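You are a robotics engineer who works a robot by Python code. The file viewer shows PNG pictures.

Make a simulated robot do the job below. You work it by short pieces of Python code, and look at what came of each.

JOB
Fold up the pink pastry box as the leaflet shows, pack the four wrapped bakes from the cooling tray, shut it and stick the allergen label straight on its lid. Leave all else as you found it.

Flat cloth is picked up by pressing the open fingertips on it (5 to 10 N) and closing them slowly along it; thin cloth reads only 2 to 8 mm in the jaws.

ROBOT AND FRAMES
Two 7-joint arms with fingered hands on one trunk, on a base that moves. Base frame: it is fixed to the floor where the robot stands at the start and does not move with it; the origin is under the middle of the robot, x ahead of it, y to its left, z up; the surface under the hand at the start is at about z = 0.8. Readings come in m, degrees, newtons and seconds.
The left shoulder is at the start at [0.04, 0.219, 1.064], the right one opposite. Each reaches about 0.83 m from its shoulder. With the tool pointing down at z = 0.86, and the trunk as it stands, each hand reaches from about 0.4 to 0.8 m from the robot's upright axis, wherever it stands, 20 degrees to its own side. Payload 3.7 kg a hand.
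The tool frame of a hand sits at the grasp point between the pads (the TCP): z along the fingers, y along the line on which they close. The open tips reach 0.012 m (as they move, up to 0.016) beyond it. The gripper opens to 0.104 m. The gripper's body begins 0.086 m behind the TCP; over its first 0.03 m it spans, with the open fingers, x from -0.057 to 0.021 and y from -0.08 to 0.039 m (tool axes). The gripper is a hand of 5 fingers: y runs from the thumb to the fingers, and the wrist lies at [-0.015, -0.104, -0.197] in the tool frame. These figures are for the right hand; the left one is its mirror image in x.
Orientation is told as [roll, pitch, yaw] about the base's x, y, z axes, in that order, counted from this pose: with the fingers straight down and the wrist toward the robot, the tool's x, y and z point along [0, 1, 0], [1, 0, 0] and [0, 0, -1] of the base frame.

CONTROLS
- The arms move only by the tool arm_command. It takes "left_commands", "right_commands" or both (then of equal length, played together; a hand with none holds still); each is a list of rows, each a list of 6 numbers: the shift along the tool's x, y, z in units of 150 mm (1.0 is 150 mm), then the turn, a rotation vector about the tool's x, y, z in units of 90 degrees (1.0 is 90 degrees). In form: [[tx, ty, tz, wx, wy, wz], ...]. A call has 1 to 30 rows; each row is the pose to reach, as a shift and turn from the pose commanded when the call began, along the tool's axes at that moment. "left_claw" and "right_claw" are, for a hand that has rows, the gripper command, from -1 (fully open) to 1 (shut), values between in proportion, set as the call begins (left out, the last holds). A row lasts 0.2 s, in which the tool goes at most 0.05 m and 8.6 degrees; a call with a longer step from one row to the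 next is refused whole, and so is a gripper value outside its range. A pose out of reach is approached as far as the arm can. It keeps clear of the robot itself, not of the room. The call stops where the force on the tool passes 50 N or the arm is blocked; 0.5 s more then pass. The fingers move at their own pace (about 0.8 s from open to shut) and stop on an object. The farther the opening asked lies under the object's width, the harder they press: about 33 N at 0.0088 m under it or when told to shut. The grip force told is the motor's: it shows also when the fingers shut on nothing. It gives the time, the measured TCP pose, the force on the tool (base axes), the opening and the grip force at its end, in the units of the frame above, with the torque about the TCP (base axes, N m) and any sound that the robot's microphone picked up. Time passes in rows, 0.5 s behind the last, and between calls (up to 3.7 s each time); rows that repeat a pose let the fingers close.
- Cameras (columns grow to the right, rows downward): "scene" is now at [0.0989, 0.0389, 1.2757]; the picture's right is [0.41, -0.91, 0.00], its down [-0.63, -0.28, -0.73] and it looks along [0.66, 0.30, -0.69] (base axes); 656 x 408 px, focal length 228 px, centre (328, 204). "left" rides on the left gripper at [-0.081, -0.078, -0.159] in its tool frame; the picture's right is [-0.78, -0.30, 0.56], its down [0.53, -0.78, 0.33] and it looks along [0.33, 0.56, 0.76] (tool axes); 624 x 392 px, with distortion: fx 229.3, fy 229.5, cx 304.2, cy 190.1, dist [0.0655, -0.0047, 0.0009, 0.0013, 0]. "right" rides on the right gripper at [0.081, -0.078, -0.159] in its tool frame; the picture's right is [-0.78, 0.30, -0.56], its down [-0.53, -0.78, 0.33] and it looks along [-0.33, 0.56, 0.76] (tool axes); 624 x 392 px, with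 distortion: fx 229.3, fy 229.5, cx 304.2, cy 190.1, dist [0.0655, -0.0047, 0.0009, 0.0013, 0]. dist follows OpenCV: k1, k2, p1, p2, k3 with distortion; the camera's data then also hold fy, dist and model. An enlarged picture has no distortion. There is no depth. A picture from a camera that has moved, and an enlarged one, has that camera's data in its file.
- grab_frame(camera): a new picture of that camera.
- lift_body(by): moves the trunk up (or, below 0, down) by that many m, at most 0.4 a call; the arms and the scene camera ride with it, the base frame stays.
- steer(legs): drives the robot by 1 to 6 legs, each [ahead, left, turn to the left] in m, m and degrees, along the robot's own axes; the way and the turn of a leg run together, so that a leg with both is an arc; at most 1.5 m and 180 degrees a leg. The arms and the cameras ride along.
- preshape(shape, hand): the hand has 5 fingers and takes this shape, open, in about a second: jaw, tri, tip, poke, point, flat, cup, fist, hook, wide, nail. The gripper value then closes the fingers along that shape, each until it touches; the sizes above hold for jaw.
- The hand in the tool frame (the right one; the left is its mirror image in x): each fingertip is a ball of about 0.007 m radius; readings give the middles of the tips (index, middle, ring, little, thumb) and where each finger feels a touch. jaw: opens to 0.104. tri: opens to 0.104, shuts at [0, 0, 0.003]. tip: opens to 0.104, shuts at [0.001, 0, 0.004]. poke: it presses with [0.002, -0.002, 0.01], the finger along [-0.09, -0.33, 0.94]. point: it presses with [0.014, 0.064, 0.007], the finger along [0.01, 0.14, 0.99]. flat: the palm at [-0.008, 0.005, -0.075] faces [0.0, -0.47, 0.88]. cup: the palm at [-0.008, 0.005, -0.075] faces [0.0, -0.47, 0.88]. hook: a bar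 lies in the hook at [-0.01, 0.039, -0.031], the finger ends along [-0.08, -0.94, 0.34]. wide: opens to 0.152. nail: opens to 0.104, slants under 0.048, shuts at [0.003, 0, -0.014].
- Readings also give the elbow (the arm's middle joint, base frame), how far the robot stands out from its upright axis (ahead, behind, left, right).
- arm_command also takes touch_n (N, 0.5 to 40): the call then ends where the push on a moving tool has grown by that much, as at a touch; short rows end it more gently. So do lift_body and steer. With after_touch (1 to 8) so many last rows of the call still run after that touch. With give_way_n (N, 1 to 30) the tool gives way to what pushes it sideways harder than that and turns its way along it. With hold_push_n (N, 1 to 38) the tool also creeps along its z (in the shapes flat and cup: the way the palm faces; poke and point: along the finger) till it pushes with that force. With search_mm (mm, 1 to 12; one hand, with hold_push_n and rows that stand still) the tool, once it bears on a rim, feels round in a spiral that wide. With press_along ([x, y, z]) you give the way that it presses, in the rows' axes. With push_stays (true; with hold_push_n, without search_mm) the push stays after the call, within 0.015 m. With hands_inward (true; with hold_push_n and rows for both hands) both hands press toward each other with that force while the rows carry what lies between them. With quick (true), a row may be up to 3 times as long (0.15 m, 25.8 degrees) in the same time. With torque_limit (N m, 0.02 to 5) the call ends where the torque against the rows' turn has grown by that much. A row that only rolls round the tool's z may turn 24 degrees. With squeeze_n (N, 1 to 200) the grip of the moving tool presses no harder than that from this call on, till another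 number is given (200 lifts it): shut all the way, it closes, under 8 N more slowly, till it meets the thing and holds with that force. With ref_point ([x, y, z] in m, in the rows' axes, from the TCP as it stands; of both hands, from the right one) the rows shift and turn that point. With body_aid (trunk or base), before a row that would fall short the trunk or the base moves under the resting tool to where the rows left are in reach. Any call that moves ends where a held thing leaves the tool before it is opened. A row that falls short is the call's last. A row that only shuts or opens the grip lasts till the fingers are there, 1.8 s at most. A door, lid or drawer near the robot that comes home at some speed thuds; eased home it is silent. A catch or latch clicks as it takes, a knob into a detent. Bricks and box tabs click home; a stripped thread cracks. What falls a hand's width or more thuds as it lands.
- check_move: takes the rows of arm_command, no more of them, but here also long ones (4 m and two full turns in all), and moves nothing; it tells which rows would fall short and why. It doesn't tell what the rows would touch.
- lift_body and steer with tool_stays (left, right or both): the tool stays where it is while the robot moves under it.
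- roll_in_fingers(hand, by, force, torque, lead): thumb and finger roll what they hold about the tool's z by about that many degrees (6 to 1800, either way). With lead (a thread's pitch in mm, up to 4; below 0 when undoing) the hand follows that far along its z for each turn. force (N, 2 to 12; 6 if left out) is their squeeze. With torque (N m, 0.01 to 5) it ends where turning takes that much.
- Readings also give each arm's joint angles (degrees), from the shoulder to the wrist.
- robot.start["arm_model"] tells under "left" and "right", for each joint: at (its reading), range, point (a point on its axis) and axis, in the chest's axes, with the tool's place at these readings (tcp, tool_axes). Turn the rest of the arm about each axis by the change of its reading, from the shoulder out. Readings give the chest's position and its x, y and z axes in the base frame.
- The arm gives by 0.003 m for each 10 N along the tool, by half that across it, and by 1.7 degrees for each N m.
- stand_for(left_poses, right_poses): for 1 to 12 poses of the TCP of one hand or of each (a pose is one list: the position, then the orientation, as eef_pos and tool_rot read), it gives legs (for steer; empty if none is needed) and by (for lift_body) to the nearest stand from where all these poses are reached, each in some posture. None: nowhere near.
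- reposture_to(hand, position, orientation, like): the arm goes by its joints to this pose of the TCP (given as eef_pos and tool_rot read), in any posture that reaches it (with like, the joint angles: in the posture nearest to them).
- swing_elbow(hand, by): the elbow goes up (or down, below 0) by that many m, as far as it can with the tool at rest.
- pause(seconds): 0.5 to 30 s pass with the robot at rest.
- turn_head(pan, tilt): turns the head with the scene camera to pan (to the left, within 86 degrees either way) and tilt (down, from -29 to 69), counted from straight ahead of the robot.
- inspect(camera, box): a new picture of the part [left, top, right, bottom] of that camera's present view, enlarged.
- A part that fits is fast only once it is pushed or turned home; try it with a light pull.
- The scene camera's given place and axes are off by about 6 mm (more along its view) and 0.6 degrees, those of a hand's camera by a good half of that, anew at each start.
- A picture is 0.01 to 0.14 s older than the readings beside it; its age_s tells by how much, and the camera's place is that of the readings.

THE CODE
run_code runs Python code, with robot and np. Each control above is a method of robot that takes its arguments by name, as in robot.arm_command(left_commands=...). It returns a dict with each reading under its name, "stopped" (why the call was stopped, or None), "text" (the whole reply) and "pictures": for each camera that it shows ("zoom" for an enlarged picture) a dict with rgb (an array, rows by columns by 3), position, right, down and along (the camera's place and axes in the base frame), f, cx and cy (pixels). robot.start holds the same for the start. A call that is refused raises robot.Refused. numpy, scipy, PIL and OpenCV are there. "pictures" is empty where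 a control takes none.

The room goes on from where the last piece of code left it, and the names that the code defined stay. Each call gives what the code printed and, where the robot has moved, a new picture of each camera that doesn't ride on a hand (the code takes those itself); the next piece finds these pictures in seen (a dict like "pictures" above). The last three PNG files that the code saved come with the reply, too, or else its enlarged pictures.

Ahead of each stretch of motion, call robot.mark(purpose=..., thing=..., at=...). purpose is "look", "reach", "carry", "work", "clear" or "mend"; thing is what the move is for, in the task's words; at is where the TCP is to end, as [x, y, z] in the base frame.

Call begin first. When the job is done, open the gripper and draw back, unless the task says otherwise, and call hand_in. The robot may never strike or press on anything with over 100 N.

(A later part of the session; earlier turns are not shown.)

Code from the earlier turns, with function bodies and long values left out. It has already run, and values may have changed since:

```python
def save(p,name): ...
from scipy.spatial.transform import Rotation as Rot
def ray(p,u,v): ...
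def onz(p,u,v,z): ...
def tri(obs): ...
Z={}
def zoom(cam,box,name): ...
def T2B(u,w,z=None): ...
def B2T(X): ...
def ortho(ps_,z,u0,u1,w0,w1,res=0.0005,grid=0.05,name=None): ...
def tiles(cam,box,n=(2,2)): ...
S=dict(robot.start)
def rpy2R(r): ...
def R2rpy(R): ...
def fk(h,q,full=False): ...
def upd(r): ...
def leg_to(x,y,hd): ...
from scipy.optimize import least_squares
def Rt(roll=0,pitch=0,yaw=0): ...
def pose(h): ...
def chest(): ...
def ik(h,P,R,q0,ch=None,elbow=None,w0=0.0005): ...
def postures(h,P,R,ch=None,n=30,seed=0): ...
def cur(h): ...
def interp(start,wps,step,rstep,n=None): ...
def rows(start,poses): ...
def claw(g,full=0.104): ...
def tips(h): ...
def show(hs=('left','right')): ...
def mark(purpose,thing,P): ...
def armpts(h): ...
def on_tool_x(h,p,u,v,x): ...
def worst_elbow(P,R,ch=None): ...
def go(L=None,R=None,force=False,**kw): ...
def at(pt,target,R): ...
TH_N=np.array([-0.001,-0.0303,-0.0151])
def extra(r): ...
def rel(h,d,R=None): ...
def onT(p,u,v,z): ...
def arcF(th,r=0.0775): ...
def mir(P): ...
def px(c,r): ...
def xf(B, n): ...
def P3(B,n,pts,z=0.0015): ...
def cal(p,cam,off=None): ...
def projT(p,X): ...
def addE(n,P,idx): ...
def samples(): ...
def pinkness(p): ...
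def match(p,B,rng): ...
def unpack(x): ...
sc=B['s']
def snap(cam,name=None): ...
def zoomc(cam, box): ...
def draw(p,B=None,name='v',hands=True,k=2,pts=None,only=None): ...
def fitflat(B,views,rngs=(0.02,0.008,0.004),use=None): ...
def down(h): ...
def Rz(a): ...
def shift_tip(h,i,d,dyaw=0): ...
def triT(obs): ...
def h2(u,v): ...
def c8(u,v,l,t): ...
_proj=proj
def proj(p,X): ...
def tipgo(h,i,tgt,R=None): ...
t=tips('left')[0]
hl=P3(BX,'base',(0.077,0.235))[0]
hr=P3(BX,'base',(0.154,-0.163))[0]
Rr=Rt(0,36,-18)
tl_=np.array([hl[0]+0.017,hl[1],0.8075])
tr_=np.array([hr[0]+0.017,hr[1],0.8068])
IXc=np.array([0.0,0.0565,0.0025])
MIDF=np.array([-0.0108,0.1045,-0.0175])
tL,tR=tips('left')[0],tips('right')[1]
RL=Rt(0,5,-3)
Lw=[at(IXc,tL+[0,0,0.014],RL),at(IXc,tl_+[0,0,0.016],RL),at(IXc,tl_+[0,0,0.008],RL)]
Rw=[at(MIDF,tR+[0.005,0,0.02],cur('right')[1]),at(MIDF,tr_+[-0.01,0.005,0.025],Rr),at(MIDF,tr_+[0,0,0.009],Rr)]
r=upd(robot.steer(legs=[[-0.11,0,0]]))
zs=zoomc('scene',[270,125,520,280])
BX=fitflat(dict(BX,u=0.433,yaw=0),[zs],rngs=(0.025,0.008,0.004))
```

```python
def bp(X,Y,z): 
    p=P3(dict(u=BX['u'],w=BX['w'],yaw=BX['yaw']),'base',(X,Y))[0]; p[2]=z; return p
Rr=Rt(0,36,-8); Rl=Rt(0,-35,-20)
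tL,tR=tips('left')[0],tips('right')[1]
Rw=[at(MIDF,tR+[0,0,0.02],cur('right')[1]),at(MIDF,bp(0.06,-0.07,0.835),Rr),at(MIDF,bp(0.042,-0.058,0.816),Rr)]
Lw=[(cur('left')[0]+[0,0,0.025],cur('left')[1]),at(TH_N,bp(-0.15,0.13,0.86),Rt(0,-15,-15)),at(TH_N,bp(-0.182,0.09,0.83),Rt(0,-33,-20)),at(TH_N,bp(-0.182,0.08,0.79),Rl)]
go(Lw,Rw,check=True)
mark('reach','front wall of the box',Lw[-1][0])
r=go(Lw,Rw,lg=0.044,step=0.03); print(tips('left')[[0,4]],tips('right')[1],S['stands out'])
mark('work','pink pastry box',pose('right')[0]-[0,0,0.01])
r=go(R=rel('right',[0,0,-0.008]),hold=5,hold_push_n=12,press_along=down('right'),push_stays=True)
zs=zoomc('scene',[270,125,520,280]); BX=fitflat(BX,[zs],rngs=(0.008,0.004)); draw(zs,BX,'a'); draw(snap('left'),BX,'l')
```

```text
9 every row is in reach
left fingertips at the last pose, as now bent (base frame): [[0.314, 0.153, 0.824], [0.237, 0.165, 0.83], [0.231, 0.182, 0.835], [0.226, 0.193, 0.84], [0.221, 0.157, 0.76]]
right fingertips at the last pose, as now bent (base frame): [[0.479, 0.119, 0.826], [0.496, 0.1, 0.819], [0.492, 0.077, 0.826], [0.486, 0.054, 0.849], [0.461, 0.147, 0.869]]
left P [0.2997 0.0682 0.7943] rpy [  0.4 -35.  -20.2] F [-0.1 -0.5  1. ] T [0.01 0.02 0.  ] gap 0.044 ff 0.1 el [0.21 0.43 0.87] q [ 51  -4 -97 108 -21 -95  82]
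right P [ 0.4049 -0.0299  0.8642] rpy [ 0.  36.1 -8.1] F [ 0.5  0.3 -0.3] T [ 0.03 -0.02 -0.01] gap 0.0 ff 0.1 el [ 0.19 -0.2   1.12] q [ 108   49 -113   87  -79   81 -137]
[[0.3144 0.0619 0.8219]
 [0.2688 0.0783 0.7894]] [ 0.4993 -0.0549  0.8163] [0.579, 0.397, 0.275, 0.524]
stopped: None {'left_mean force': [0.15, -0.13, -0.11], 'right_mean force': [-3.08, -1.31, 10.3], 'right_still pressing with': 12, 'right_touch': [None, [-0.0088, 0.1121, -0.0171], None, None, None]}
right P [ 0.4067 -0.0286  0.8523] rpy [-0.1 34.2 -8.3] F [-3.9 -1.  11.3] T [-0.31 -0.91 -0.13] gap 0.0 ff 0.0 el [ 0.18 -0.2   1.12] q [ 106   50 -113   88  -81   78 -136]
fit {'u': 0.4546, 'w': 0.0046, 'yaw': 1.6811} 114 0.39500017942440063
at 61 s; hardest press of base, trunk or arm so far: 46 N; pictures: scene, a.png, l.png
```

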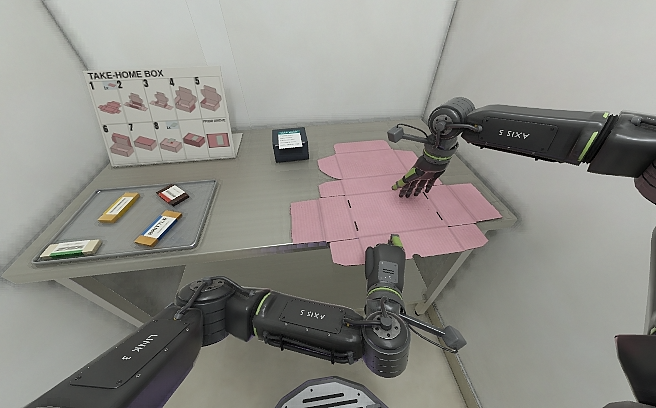

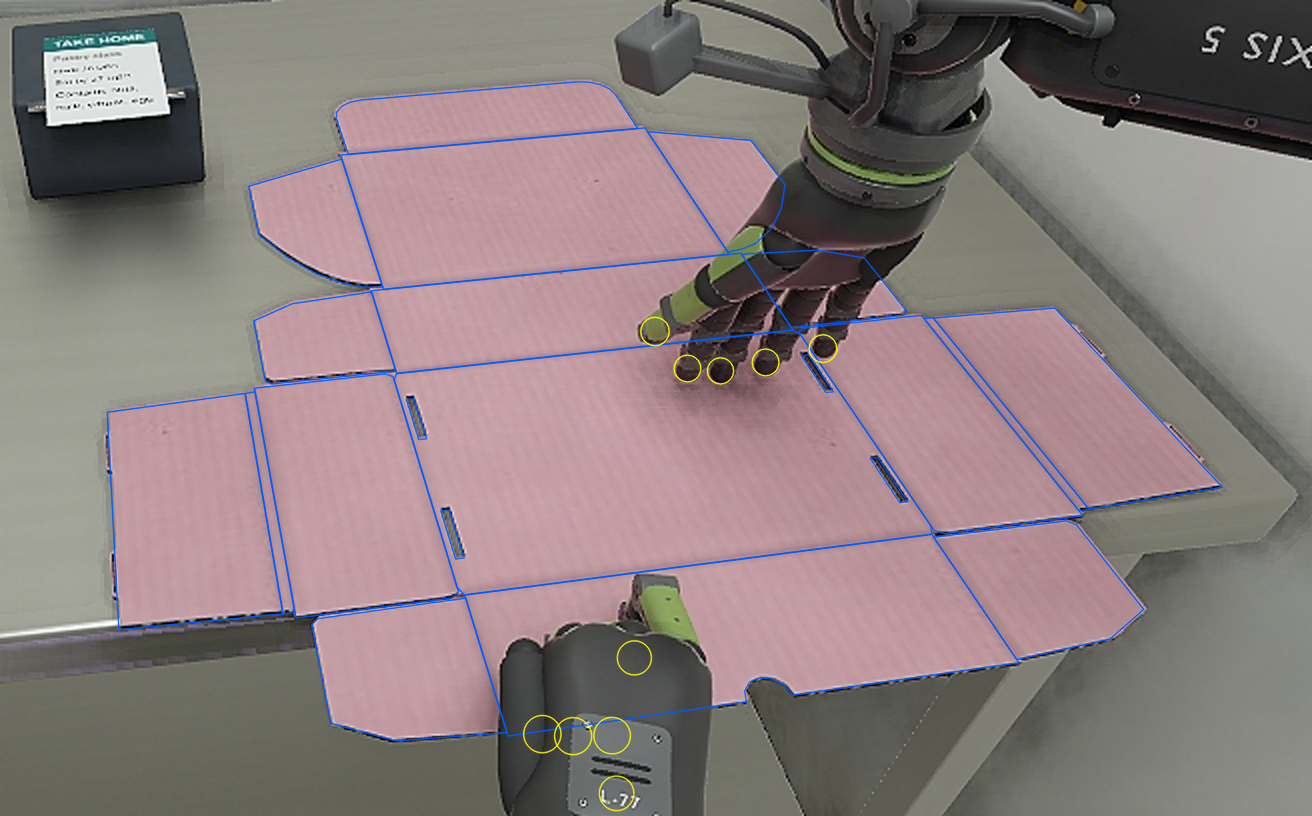

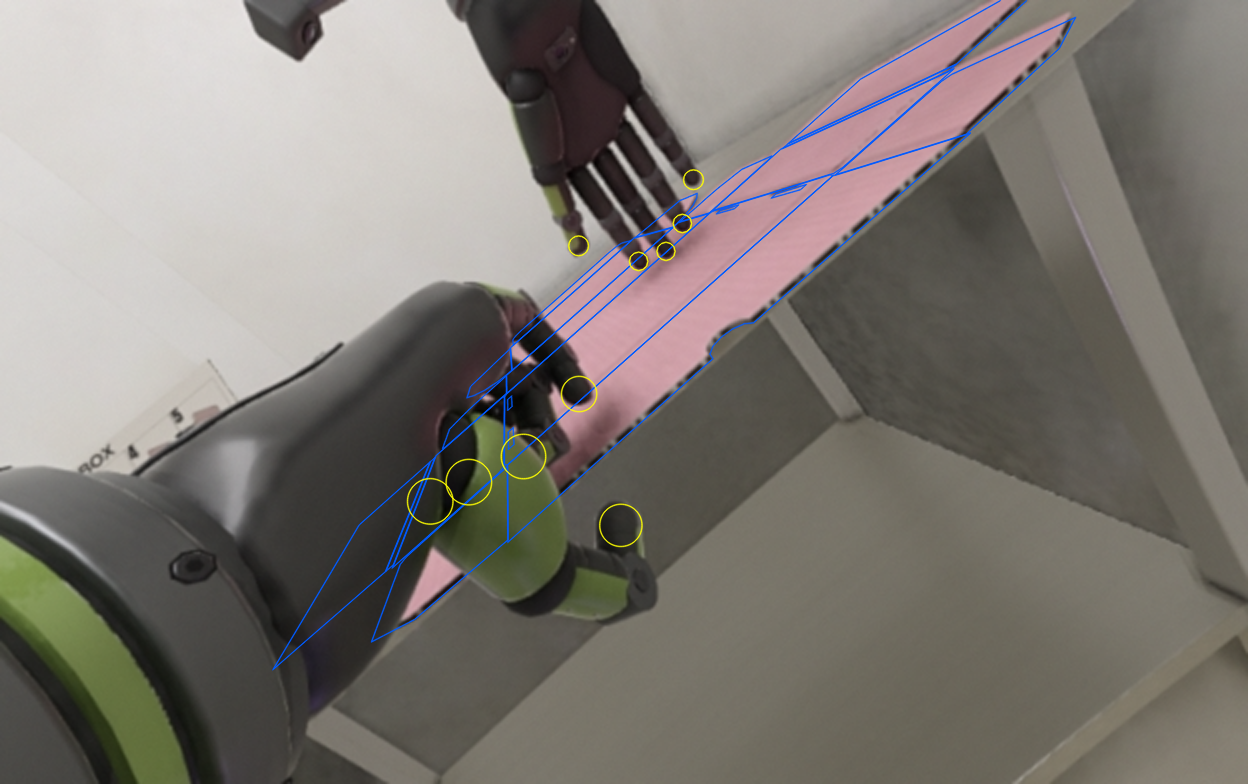

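```python
def CF(th,rho=0.064,Y=0.078,off=0.0098):
    t=np.radians(th); return bp(-0.0795-rho*np.cos(t)-off*np.sin(t),Y,0.8015+rho*np.sin(t)-off*np.cos(t))
Lw=[at(TH_N,CF(-3),Rl)]+[at(TH_N,CF(t),Rl) for t in range(5,116,10)]
mark('work','front wall of the box',Lw[-1][0])
r=go(L=Lw,step=0.014,hold=4); print(tips('left')[4]); show(['right'])
zs=zoomc('scene',[270,125,520,280]); draw(zs,dict(BX,front=115),'a'); draw(snap('left'),dict(BX,front=115),'l'); draw(snap('right'),dict(BX,front=115),'r')
```

```text
stopped: None {'left_mean force': [-8.01, 2.38, -1.06], 'left_touch': [None, None, None, None, [0.0061, -0.0344, -0.0531]], 'right_mean force': [9.98, -0.24, 11.03], 'right_still pressing with': 12, 'right_touch': [[0.0119, 0.0981, -0.019], [-0.0114, 0.1131, -0.0226], [-0.0321, 0.0994, -0.0182], None, None]}
left P [0.4241 0.071  0.8695] rpy [ -0.3 -35.3 -19.9] F [-6.5  4.8 -1.4] T [-0.07 -0.15 -0.1 ] gap 0.0443 ff 0.1 el [0.25 0.44 0.93] q [ 65  -1 -85  99  -4 -80  78]
[0.3933 0.0811 0.8644]
right P [ 0.4145 -0.0311  0.8534] rpy [-0.3 32.3 -8.6] F [11.2 -3.8 12.4] T [-0.52 -1.66 -0.1 ] gap 0.096 ff 0.0 el [ 0.18 -0.2   1.12] q [ 107   50 -113   89  -82   78 -135]
at 65 s; hardest press of base, trunk or arm so far: 46 N; pictures: scene, a.png, l.png, r.png
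```

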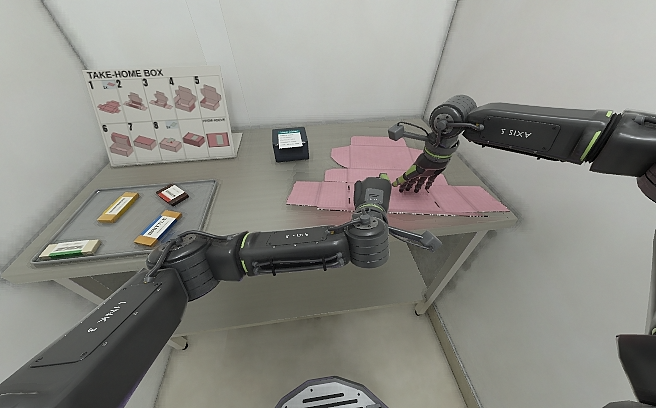

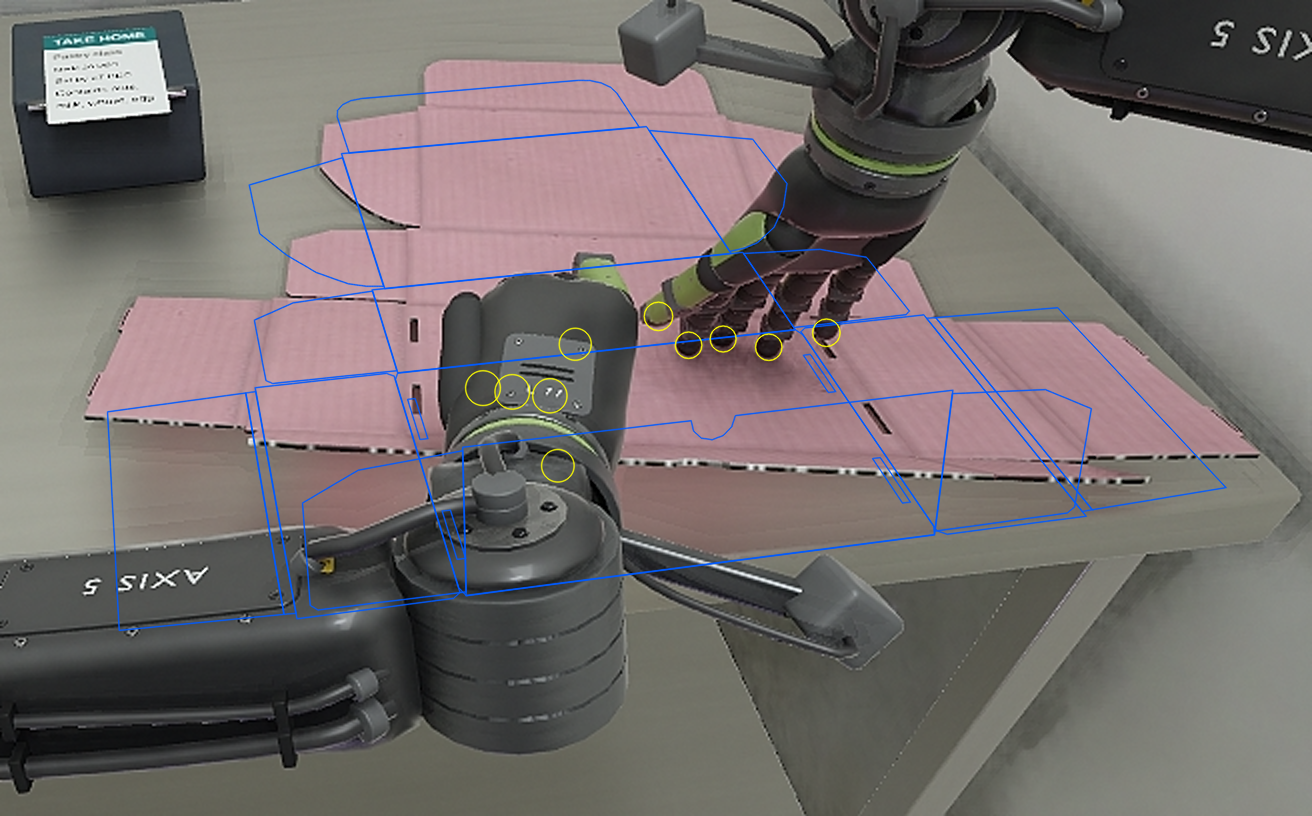

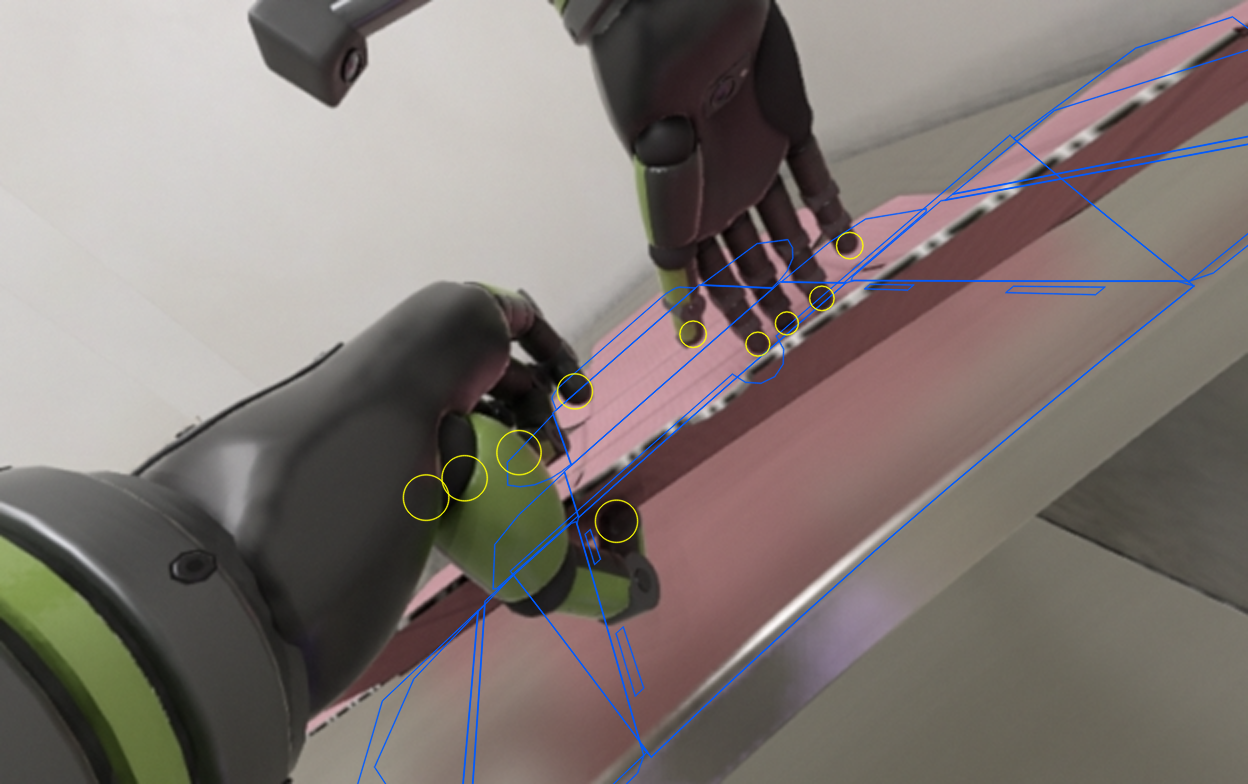

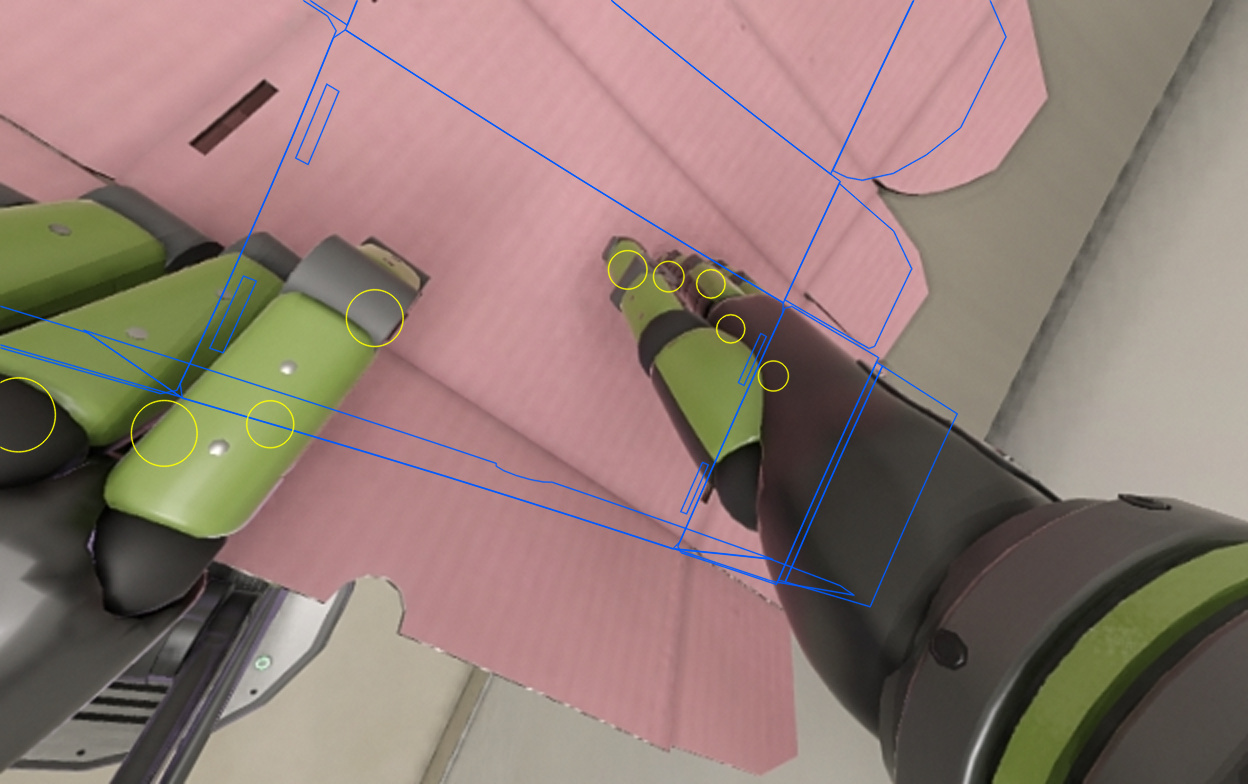

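```python
def fp(c,r,s=1): x,y=px(c,r); return (x*sc,s*y*sc)
def fitpts(B,free,obs,prior=None,z=0.0):
    B=dict(B)
    def res(x):
        b=dict(B,**dict(zip(free,x)))
        if b.get('onback'):   # far edge of the base stays on the table
            b['z']=0.8015+0.0795*np.sin(np.radians(b.get('pitch',0))); 
        if b.get('lidflat'): b['back']=b.get('pitch',0)
        rr=[]
        for p,n,pt,uv in obs: rr+=list(np.clip(projT(p,P3(b,n,pt,z))[0]-np.array(h2(*uv)),-500,500)/max(1,p['f']/400))
        for k,(m,s) in (prior or {}).items(): rr.append((b[k]-m)/s)
        res.b=b; return np.array(rr)
    s=least_squares(res,[B.get(k,0) for k in free],loss='soft_l1',x_scale=[0.001 if k in('u','w','z') else 0.5 for k in free]); rr=res(s.x)
    print({k:round(float(res.b[k]),4 if k in('u','w','z') else 1) for k in free},np.round(np.hypot(rr[0:2*len(obs):2],rr[1:2*len(obs):2]),1)); return res.b
A,Rc=Z['a'],Z['r']
IC=(0.0738,0.2868)
obs=[(A,'innL',(-IC[0],IC[1]),(86,415)),(A,'innL',IC,(135,297)),(A,'innR',(-IC[0],-IC[1]),(1259,455)),(A,'innR',(IC[0],-IC[1]),(1104,324)),
(A,'earBL',fp(1020,628),(288,290)),(A,'flapL',fp(996,392),(320,167)),(A,'flapL',fp(996,296),(323,125)),(A,'earFL',fp(1020,1006),(249,439)),(A,'earFR',fp(1020,1006,-1),(1148,479)),
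(A,'base',(-0.0416,0.1177),(417,399)),(A,'base',(0.0416,0.1177),(414,329)),(A,'base',(-0.0416,-0.1177),(877,417)),
(Rc,'front',(-0.1565,0.011),(323,600)),(Rc,'front',(-0.1565,-0.011),(402,632)),(Rc,'front',(-0.1565,-0.1209),(668,748)),(Rc,'earFR',fp(975,1028,-1),(760,774)),(Rc,'earFR',fp(1020,1006,-1),(797,753)),(Rc,'base',(-0.0416,0.1177),(234,117)),(Rc,'flapR',fp(996,392,-1),(1000,170)),(Rc,'flapR',fp(996,296,-1),(1047,97))]
B1=fitpts(dict(BX,u=0.5,yaw=-8,pitch=15,front=25,onback=1,lidflat=1),['u','w','yaw','pitch','front'],obs)
draw(A,B1,'a'); draw(Rc,B1,'r'); print(tips('right'),tips('left')[4])
```

```text
{'u': 0.4943, 'w': 0.0073, 'yaw': -10.5, 'pitch': 16.2, 'front': 22.0} [2.1 0.6 2.2 3.9 2.3 1.2 0.9 1.4 0.5 1.4 1.  1.7 4.5 0.9 0.6 1.8 0.5 4.3 2.9 1.6]
[[ 0.5099 -0.033   0.8229]
 [ 0.5201 -0.0588  0.8157]
 [ 0.5036 -0.0776  0.8218]
 [ 0.4887 -0.0979  0.8431]
 [ 0.4926 -0.0013  0.8619]] [0.3933 0.0811 0.8644]
at 65 s; hardest press of base, trunk or arm so far: 46 N; pictures: a.png, r.png
```

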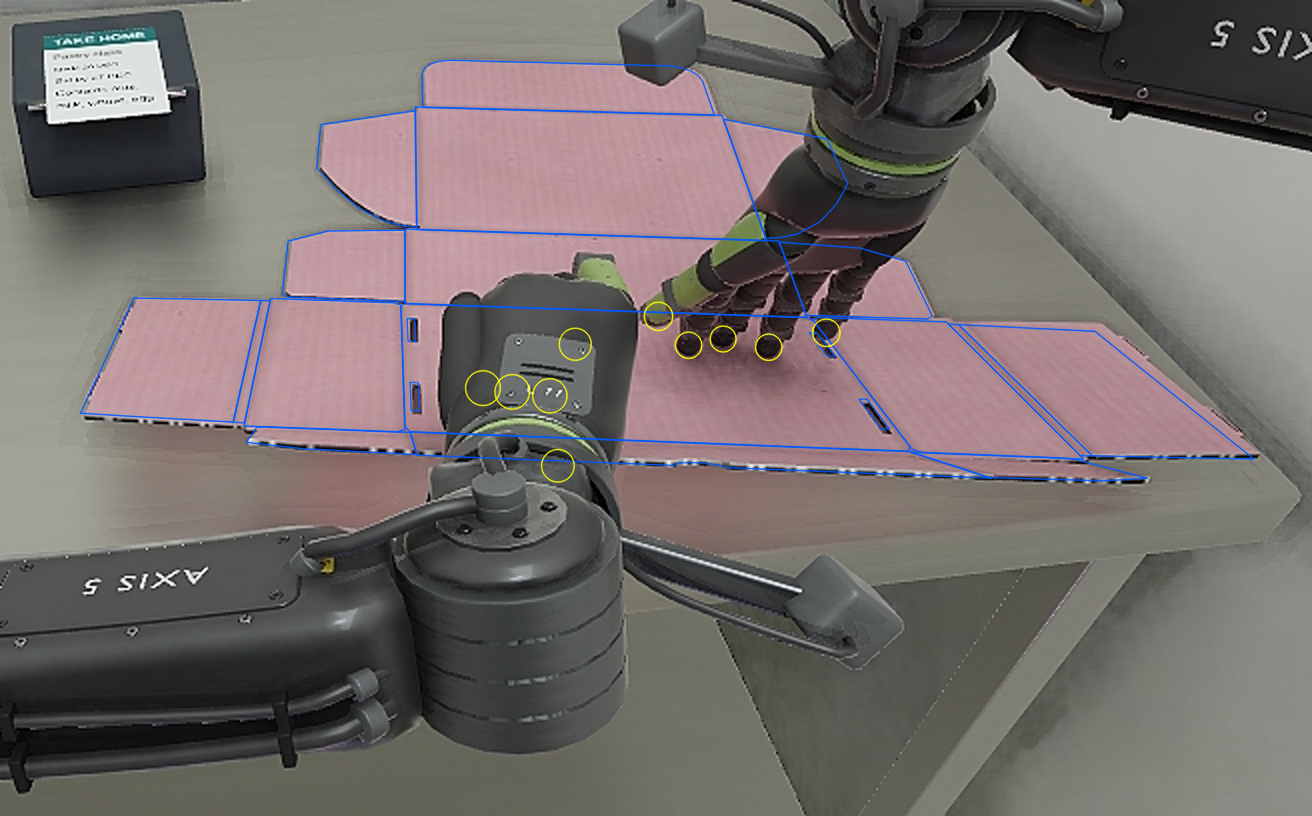

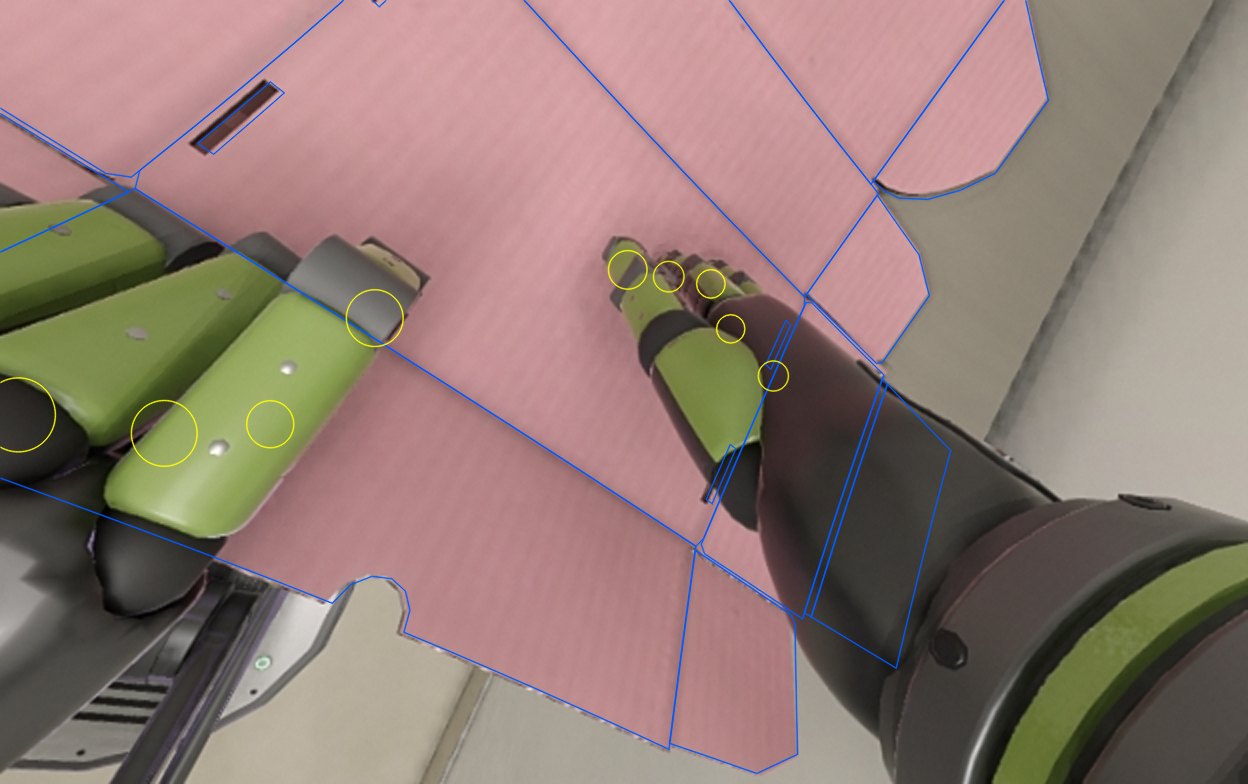

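```python
Lw=[at(TH_N,p,Rl) for p in ([0.368,0.084,0.853],[0.356,0.088,0.825],[0.354,0.088,0.792])]
mark('mend','front wall of the box',Lw[-1][0])
r=go(L=Lw,step=0.012,hold=2); print(tips('left')[4]); show(['right'])
zs=zoomc('scene',[270,125,520,280]); BX=fitflat(dict(u=0.49,w=0.007,yaw=-10),[zs],rngs=(0.015,0.008,0.004),use=('base','innL','innR','flapL','flapR','tuck')); draw(zs,BX,'a'); draw(snap('left'),BX,'l'); draw(snap('right'),BX,'r')
```

```text
stopped: None {'left_mean force': [-4.29, 1.59, 0.11], 'left_touch': [None, None, None, None, [0.0062, -0.0339, -0.053]], 'right_mean force': [0.6, -0.44, 12.38], 'right_still pressing with': 12, 'right_touch': [None, [-0.0098, 0.1073, -0.0107], None, None, None]}
left P [0.3837 0.0768 0.7989] rpy [ -0.4 -35.  -19.9] F [-1.8  1.2 -0.5] T [-0.05 -0.06 -0.04] gap 0.0443 ff 0.0 el [0.23 0.45 0.9 ] q [ 58   0 -93 100 -14 -81  84]
[0.3529 0.0869 0.794 ]
right P [ 0.4072 -0.0288  0.8528] rpy [-0.  33.7 -8. ] F [-2.5  0.6 13.6] T [-0.33 -1.15 -0.02] gap 0.0 ff 0.1 el [ 0.18 -0.2   1.12] q [ 107   50 -113   88  -81   78 -136]
fit {'u': 0.4702, 'w': 0.0123, 'yaw': -11.8176} 66 0.3435132333461294
at 67 s; hardest press of base, trunk or arm so far: 46 N; pictures: scene, a.png, l.png, r.png
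```

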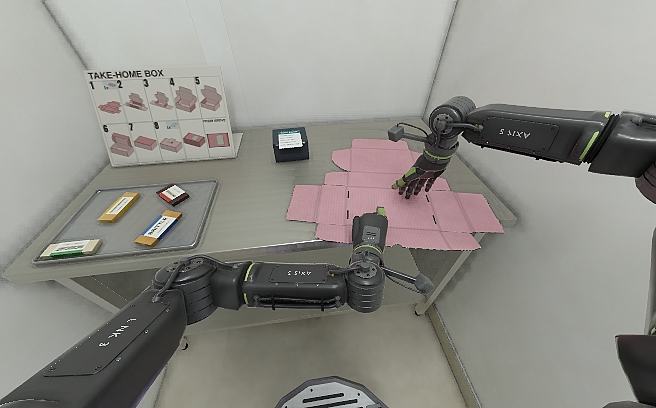

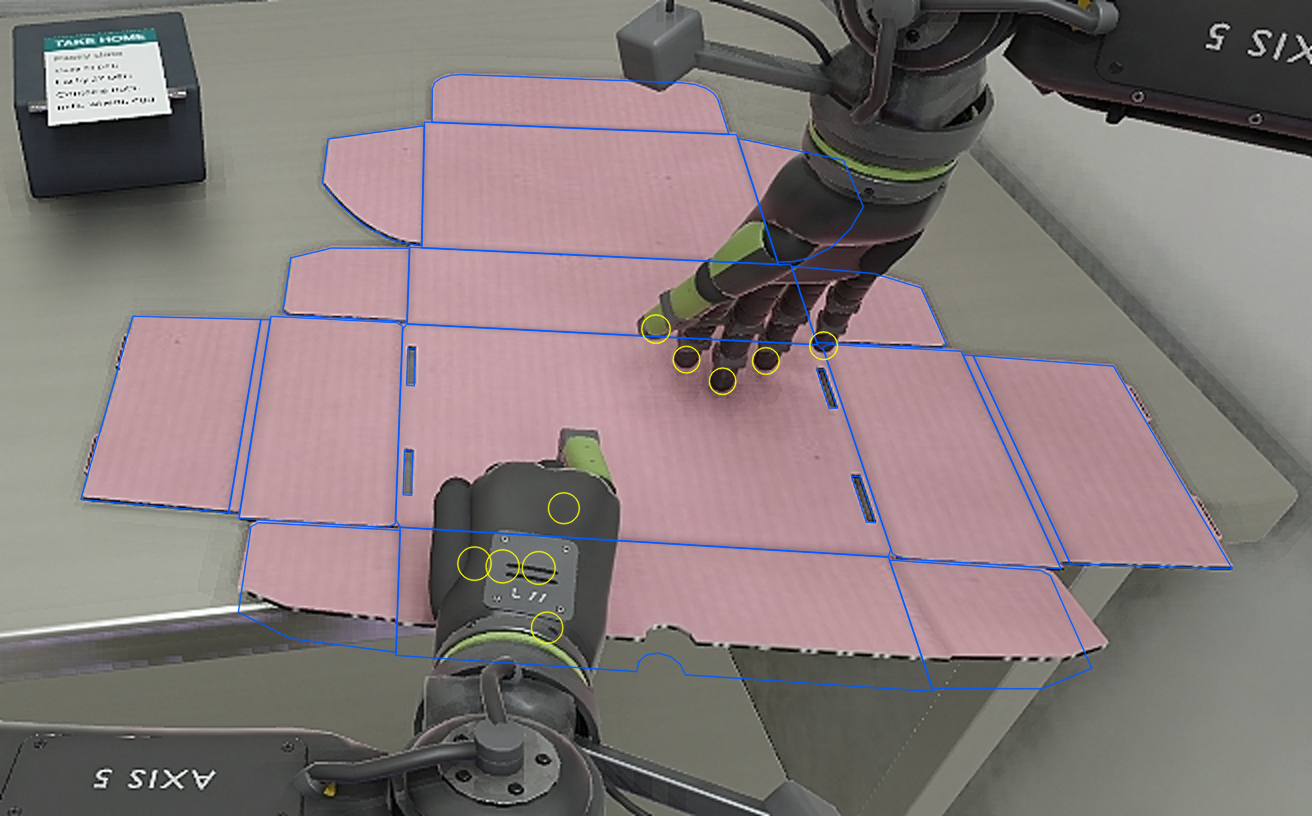

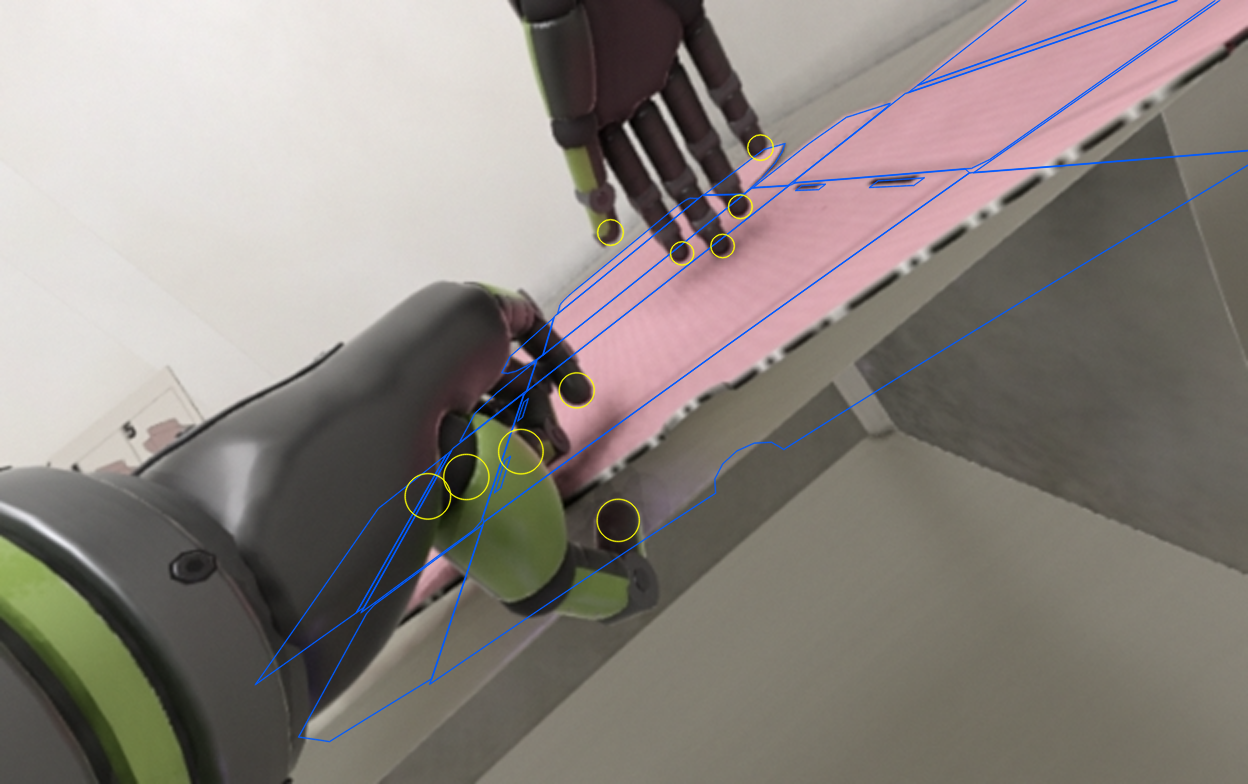

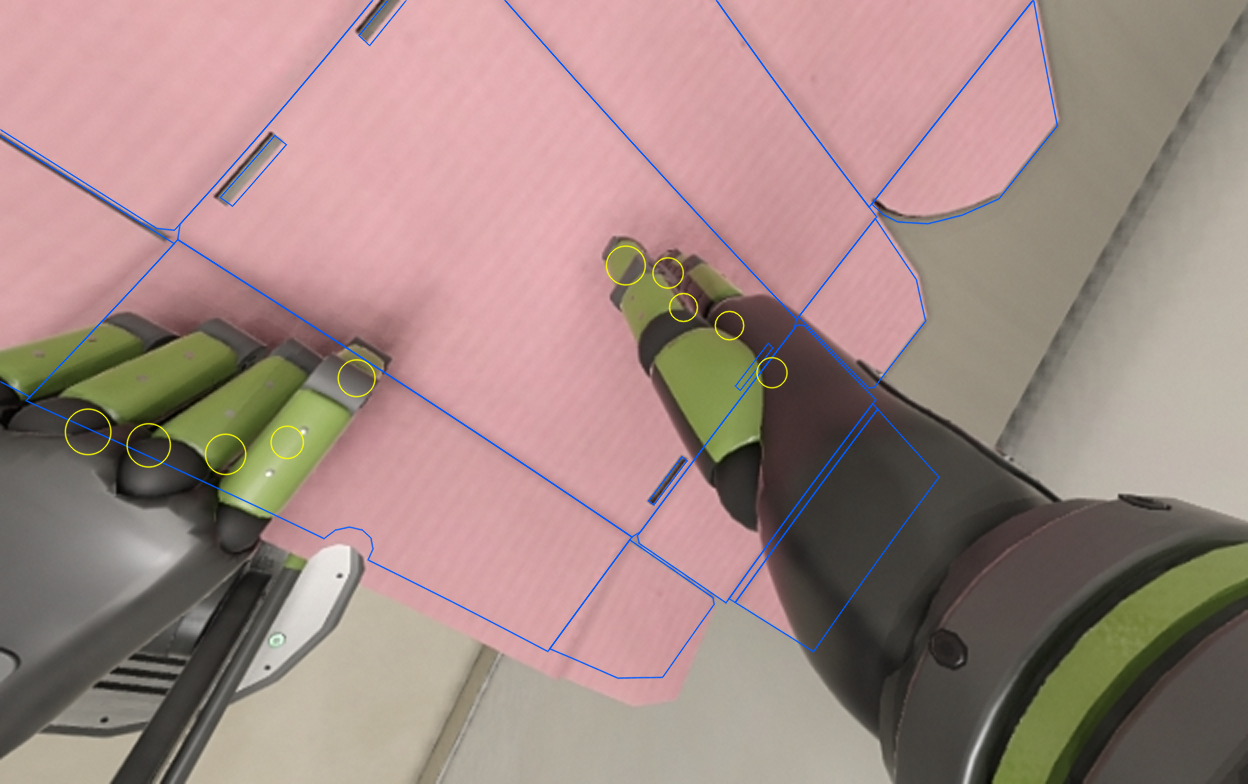

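```python
Lw=[at(TH_N,[0.322,0.088,0.797],Rl)]
mark('mend','front wall of the box',Lw[-1][0])
r=go(L=Lw,step=0.012,hold=2); print(tips('left')[4]); show(['right'])
zs=zoomc('scene',[270,125,520,280]); BX=fitflat(BX,[zs],rngs=(0.015,0.008,0.004),use=('base','innL','innR','flapL','flapR','tuck')); draw(zs,dict(BX,front=14),'a'); draw(snap('left'),dict(BX,front=14),'l'); draw(snap('right'),dict(BX,front=14),'r')
```

```text
stopped: None {'left_mean force': [-0.09, -0.05, 0.07], 'right_mean force': [-3.82, -0.25, 9.51], 'right_still pressing with': 12, 'right_touch': [None, [-0.0107, 0.11, -0.0175], None, None, None]}
left P [0.3551 0.0798 0.7969] rpy [  0.3 -35.  -20.2] F [ 0.8  0.4 -0.3] T [ 0.02 -0.02 -0.01] gap 0.0443 ff 0.0 el [0.23 0.45 0.89] q [ 56   0 -94 105 -15 -86  83]
[0.3242 0.0899 0.792 ]
right P [ 0.4056 -0.0291  0.851 ] rpy [-0.1 34.7 -8. ] F [-2.4  0.7  8.6] T [-0.2  -0.7  -0.02] gap 0.0 ff 0.1 el [ 0.18 -0.2   1.12] q [ 106   50 -113   88  -81   79 -136]
fit {'u': 0.4744, 'w': 0.0107, 'yaw': -11.4092} 65 0.3712262185524053
at 69 s; hardest press of base, trunk or arm so far: 46 N; pictures: scene, a.png, l.png, r.png
```

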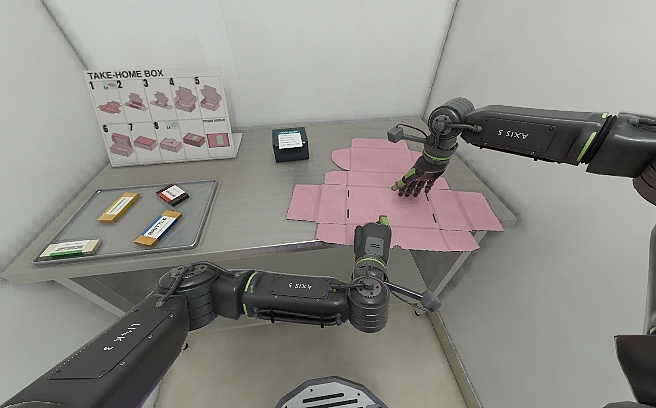

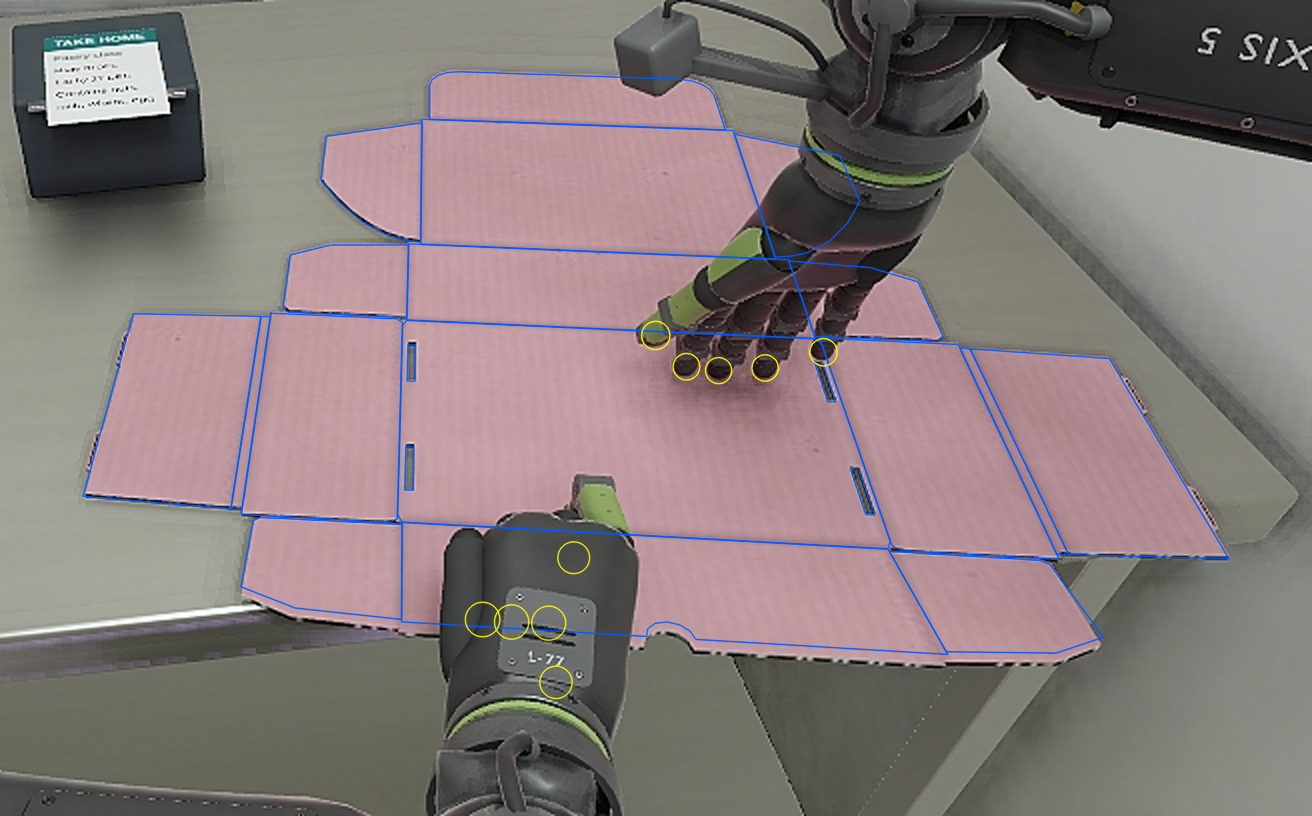

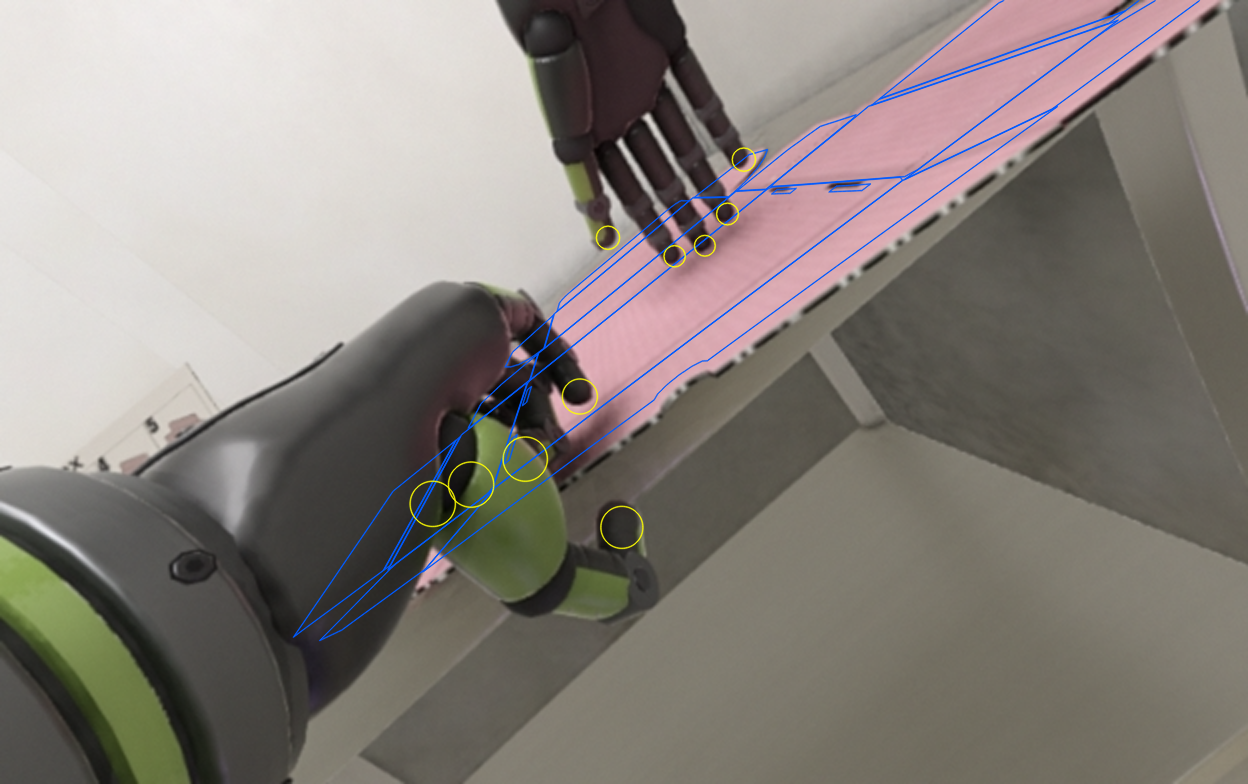

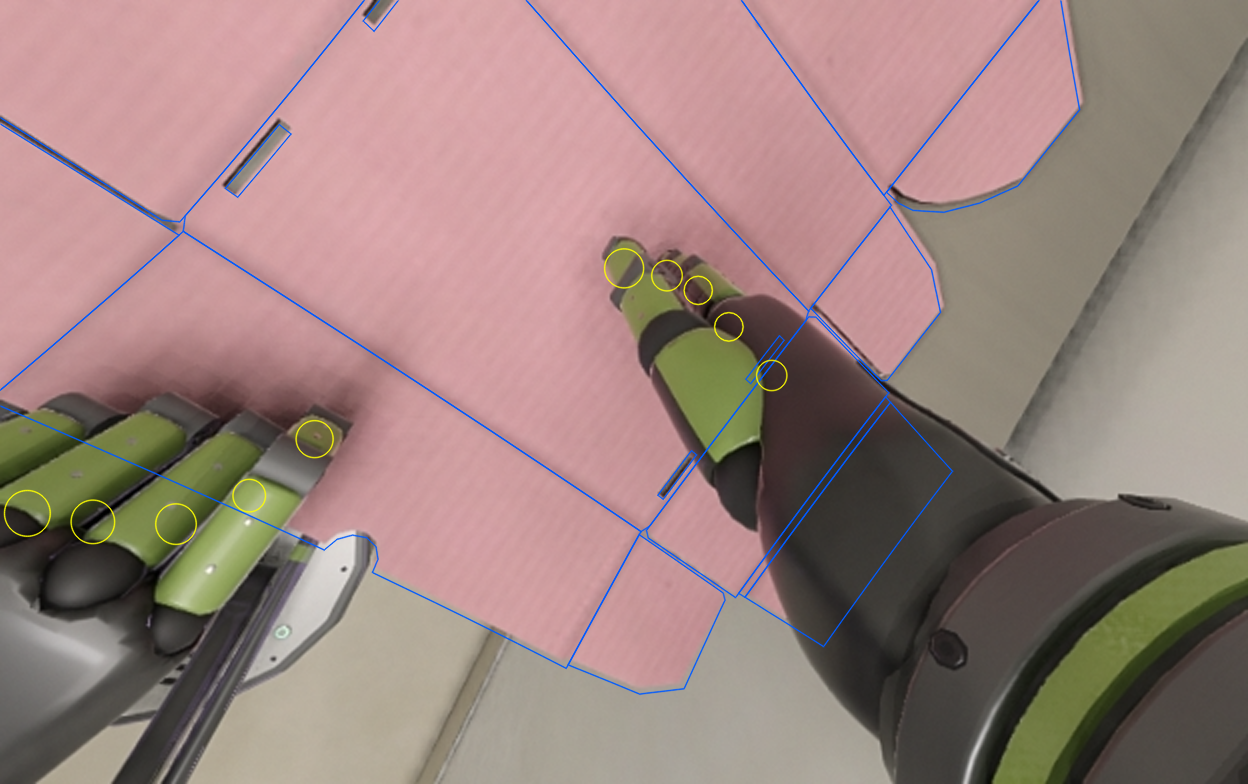

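```python
Rr=Rz(-8)@Rot.from_euler('x',12,degrees=True).as_matrix()@Rt(0,51,0)
print((np.array(S['right_fingertips'])-MIDF)@Rr.T, Rr@(np.array([-0.015,-0.104,-0.197])-MIDF))
tR=tips('right')[1]
Rw=[at(MIDF,tR+[0,0,0.014],cur('right')[1]),at(MIDF,bp(-0.018,-0.03,0.821),Rr)]
print(worst_elbow(*Rw[-1])); go(R=Rw,check=True)
mark('mend','pink pastry box',Rw[-1][0]-[0,0,0.012])
r=go(R=Rw,step=0.03); print(tips('right')[:3],S['stands out'])
r=go(R=rel('right',[0,0,-0.012]),hold=6,hold_push_n=24,press_along=down('right'),push_stays=True); print(tips('right')[:3])
zs=zoomc('scene',[270,125,520,280]); BX=fitflat(BX,[zs],rngs=(0.008,0.004),use=('base','innL','innR','flapL','flapR','tuck')); draw(zs,dict(BX,front=10),'a'); draw(snap('left'),dict(BX,front=10),'l')
```

```text
[[ 0.0035  0.0195  0.0145]
 [ 0.0052 -0.0001 -0.0012]
 [-0.0023 -0.0232  0.0041]
 [-0.0108 -0.0494  0.0236]
 [-0.002   0.0398  0.0646]] [-0.0003 -0.0618  0.2681]
(np.float64(-0.2042357411961032), np.float64(-0.07693842659311345))
4 every row is in reach
right fingertips at the last pose, as now bent (base frame): [[0.431, 0.14, 0.832], [0.439, 0.121, 0.816], [0.438, 0.097, 0.821], [0.438, 0.07, 0.841], [0.421, 0.158, 0.882]]
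right P [ 0.3713 -0.0063  0.89  ] rpy [19.4 50.8  7. ] F [ 0.2 -0.8  0.1] T [0.01 0.04 0.02] gap 0.0 ff 0.0 el [ 0.19 -0.2   1.11] q [ 103   49 -107   79  -62   90 -146]
[[ 0.4525  0.0065  0.8317]
 [ 0.4523 -0.0126  0.8169]
 [ 0.4465 -0.0361  0.8212]] [0.582, 0.397, 0.271, 0.52]
stopped: None {'left_mean force': [0.15, 0.03, 0.25], 'right_mean force': [-2.75, -3.66, 23.54], 'right_still pressing with': 24, 'right_touch': [None, [-0.0143, 0.1112, -0.015], None, None, None]}
right P [ 0.3732 -0.0055  0.8784] rpy [18.3 47.2  5.8] F [-6.6 -2.2 25.7] T [-0.43 -1.63 -0.24] gap 0.0 ff 0.1 el [ 0.18 -0.2   1.1 ] q [ 102   50 -107   81  -64   86 -145]
[[ 0.4581  0.0065  0.8254]
 [ 0.4521 -0.0115  0.8105]
 [ 0.4525 -0.0361  0.8147]]
fit {'u': 0.4749, 'w': 0.0106, 'yaw': -11.3396} 63 0.3443558050204209
at 72 s; hardest press of base, trunk or arm so far: 46 N; pictures: scene, a.png, l.png
```

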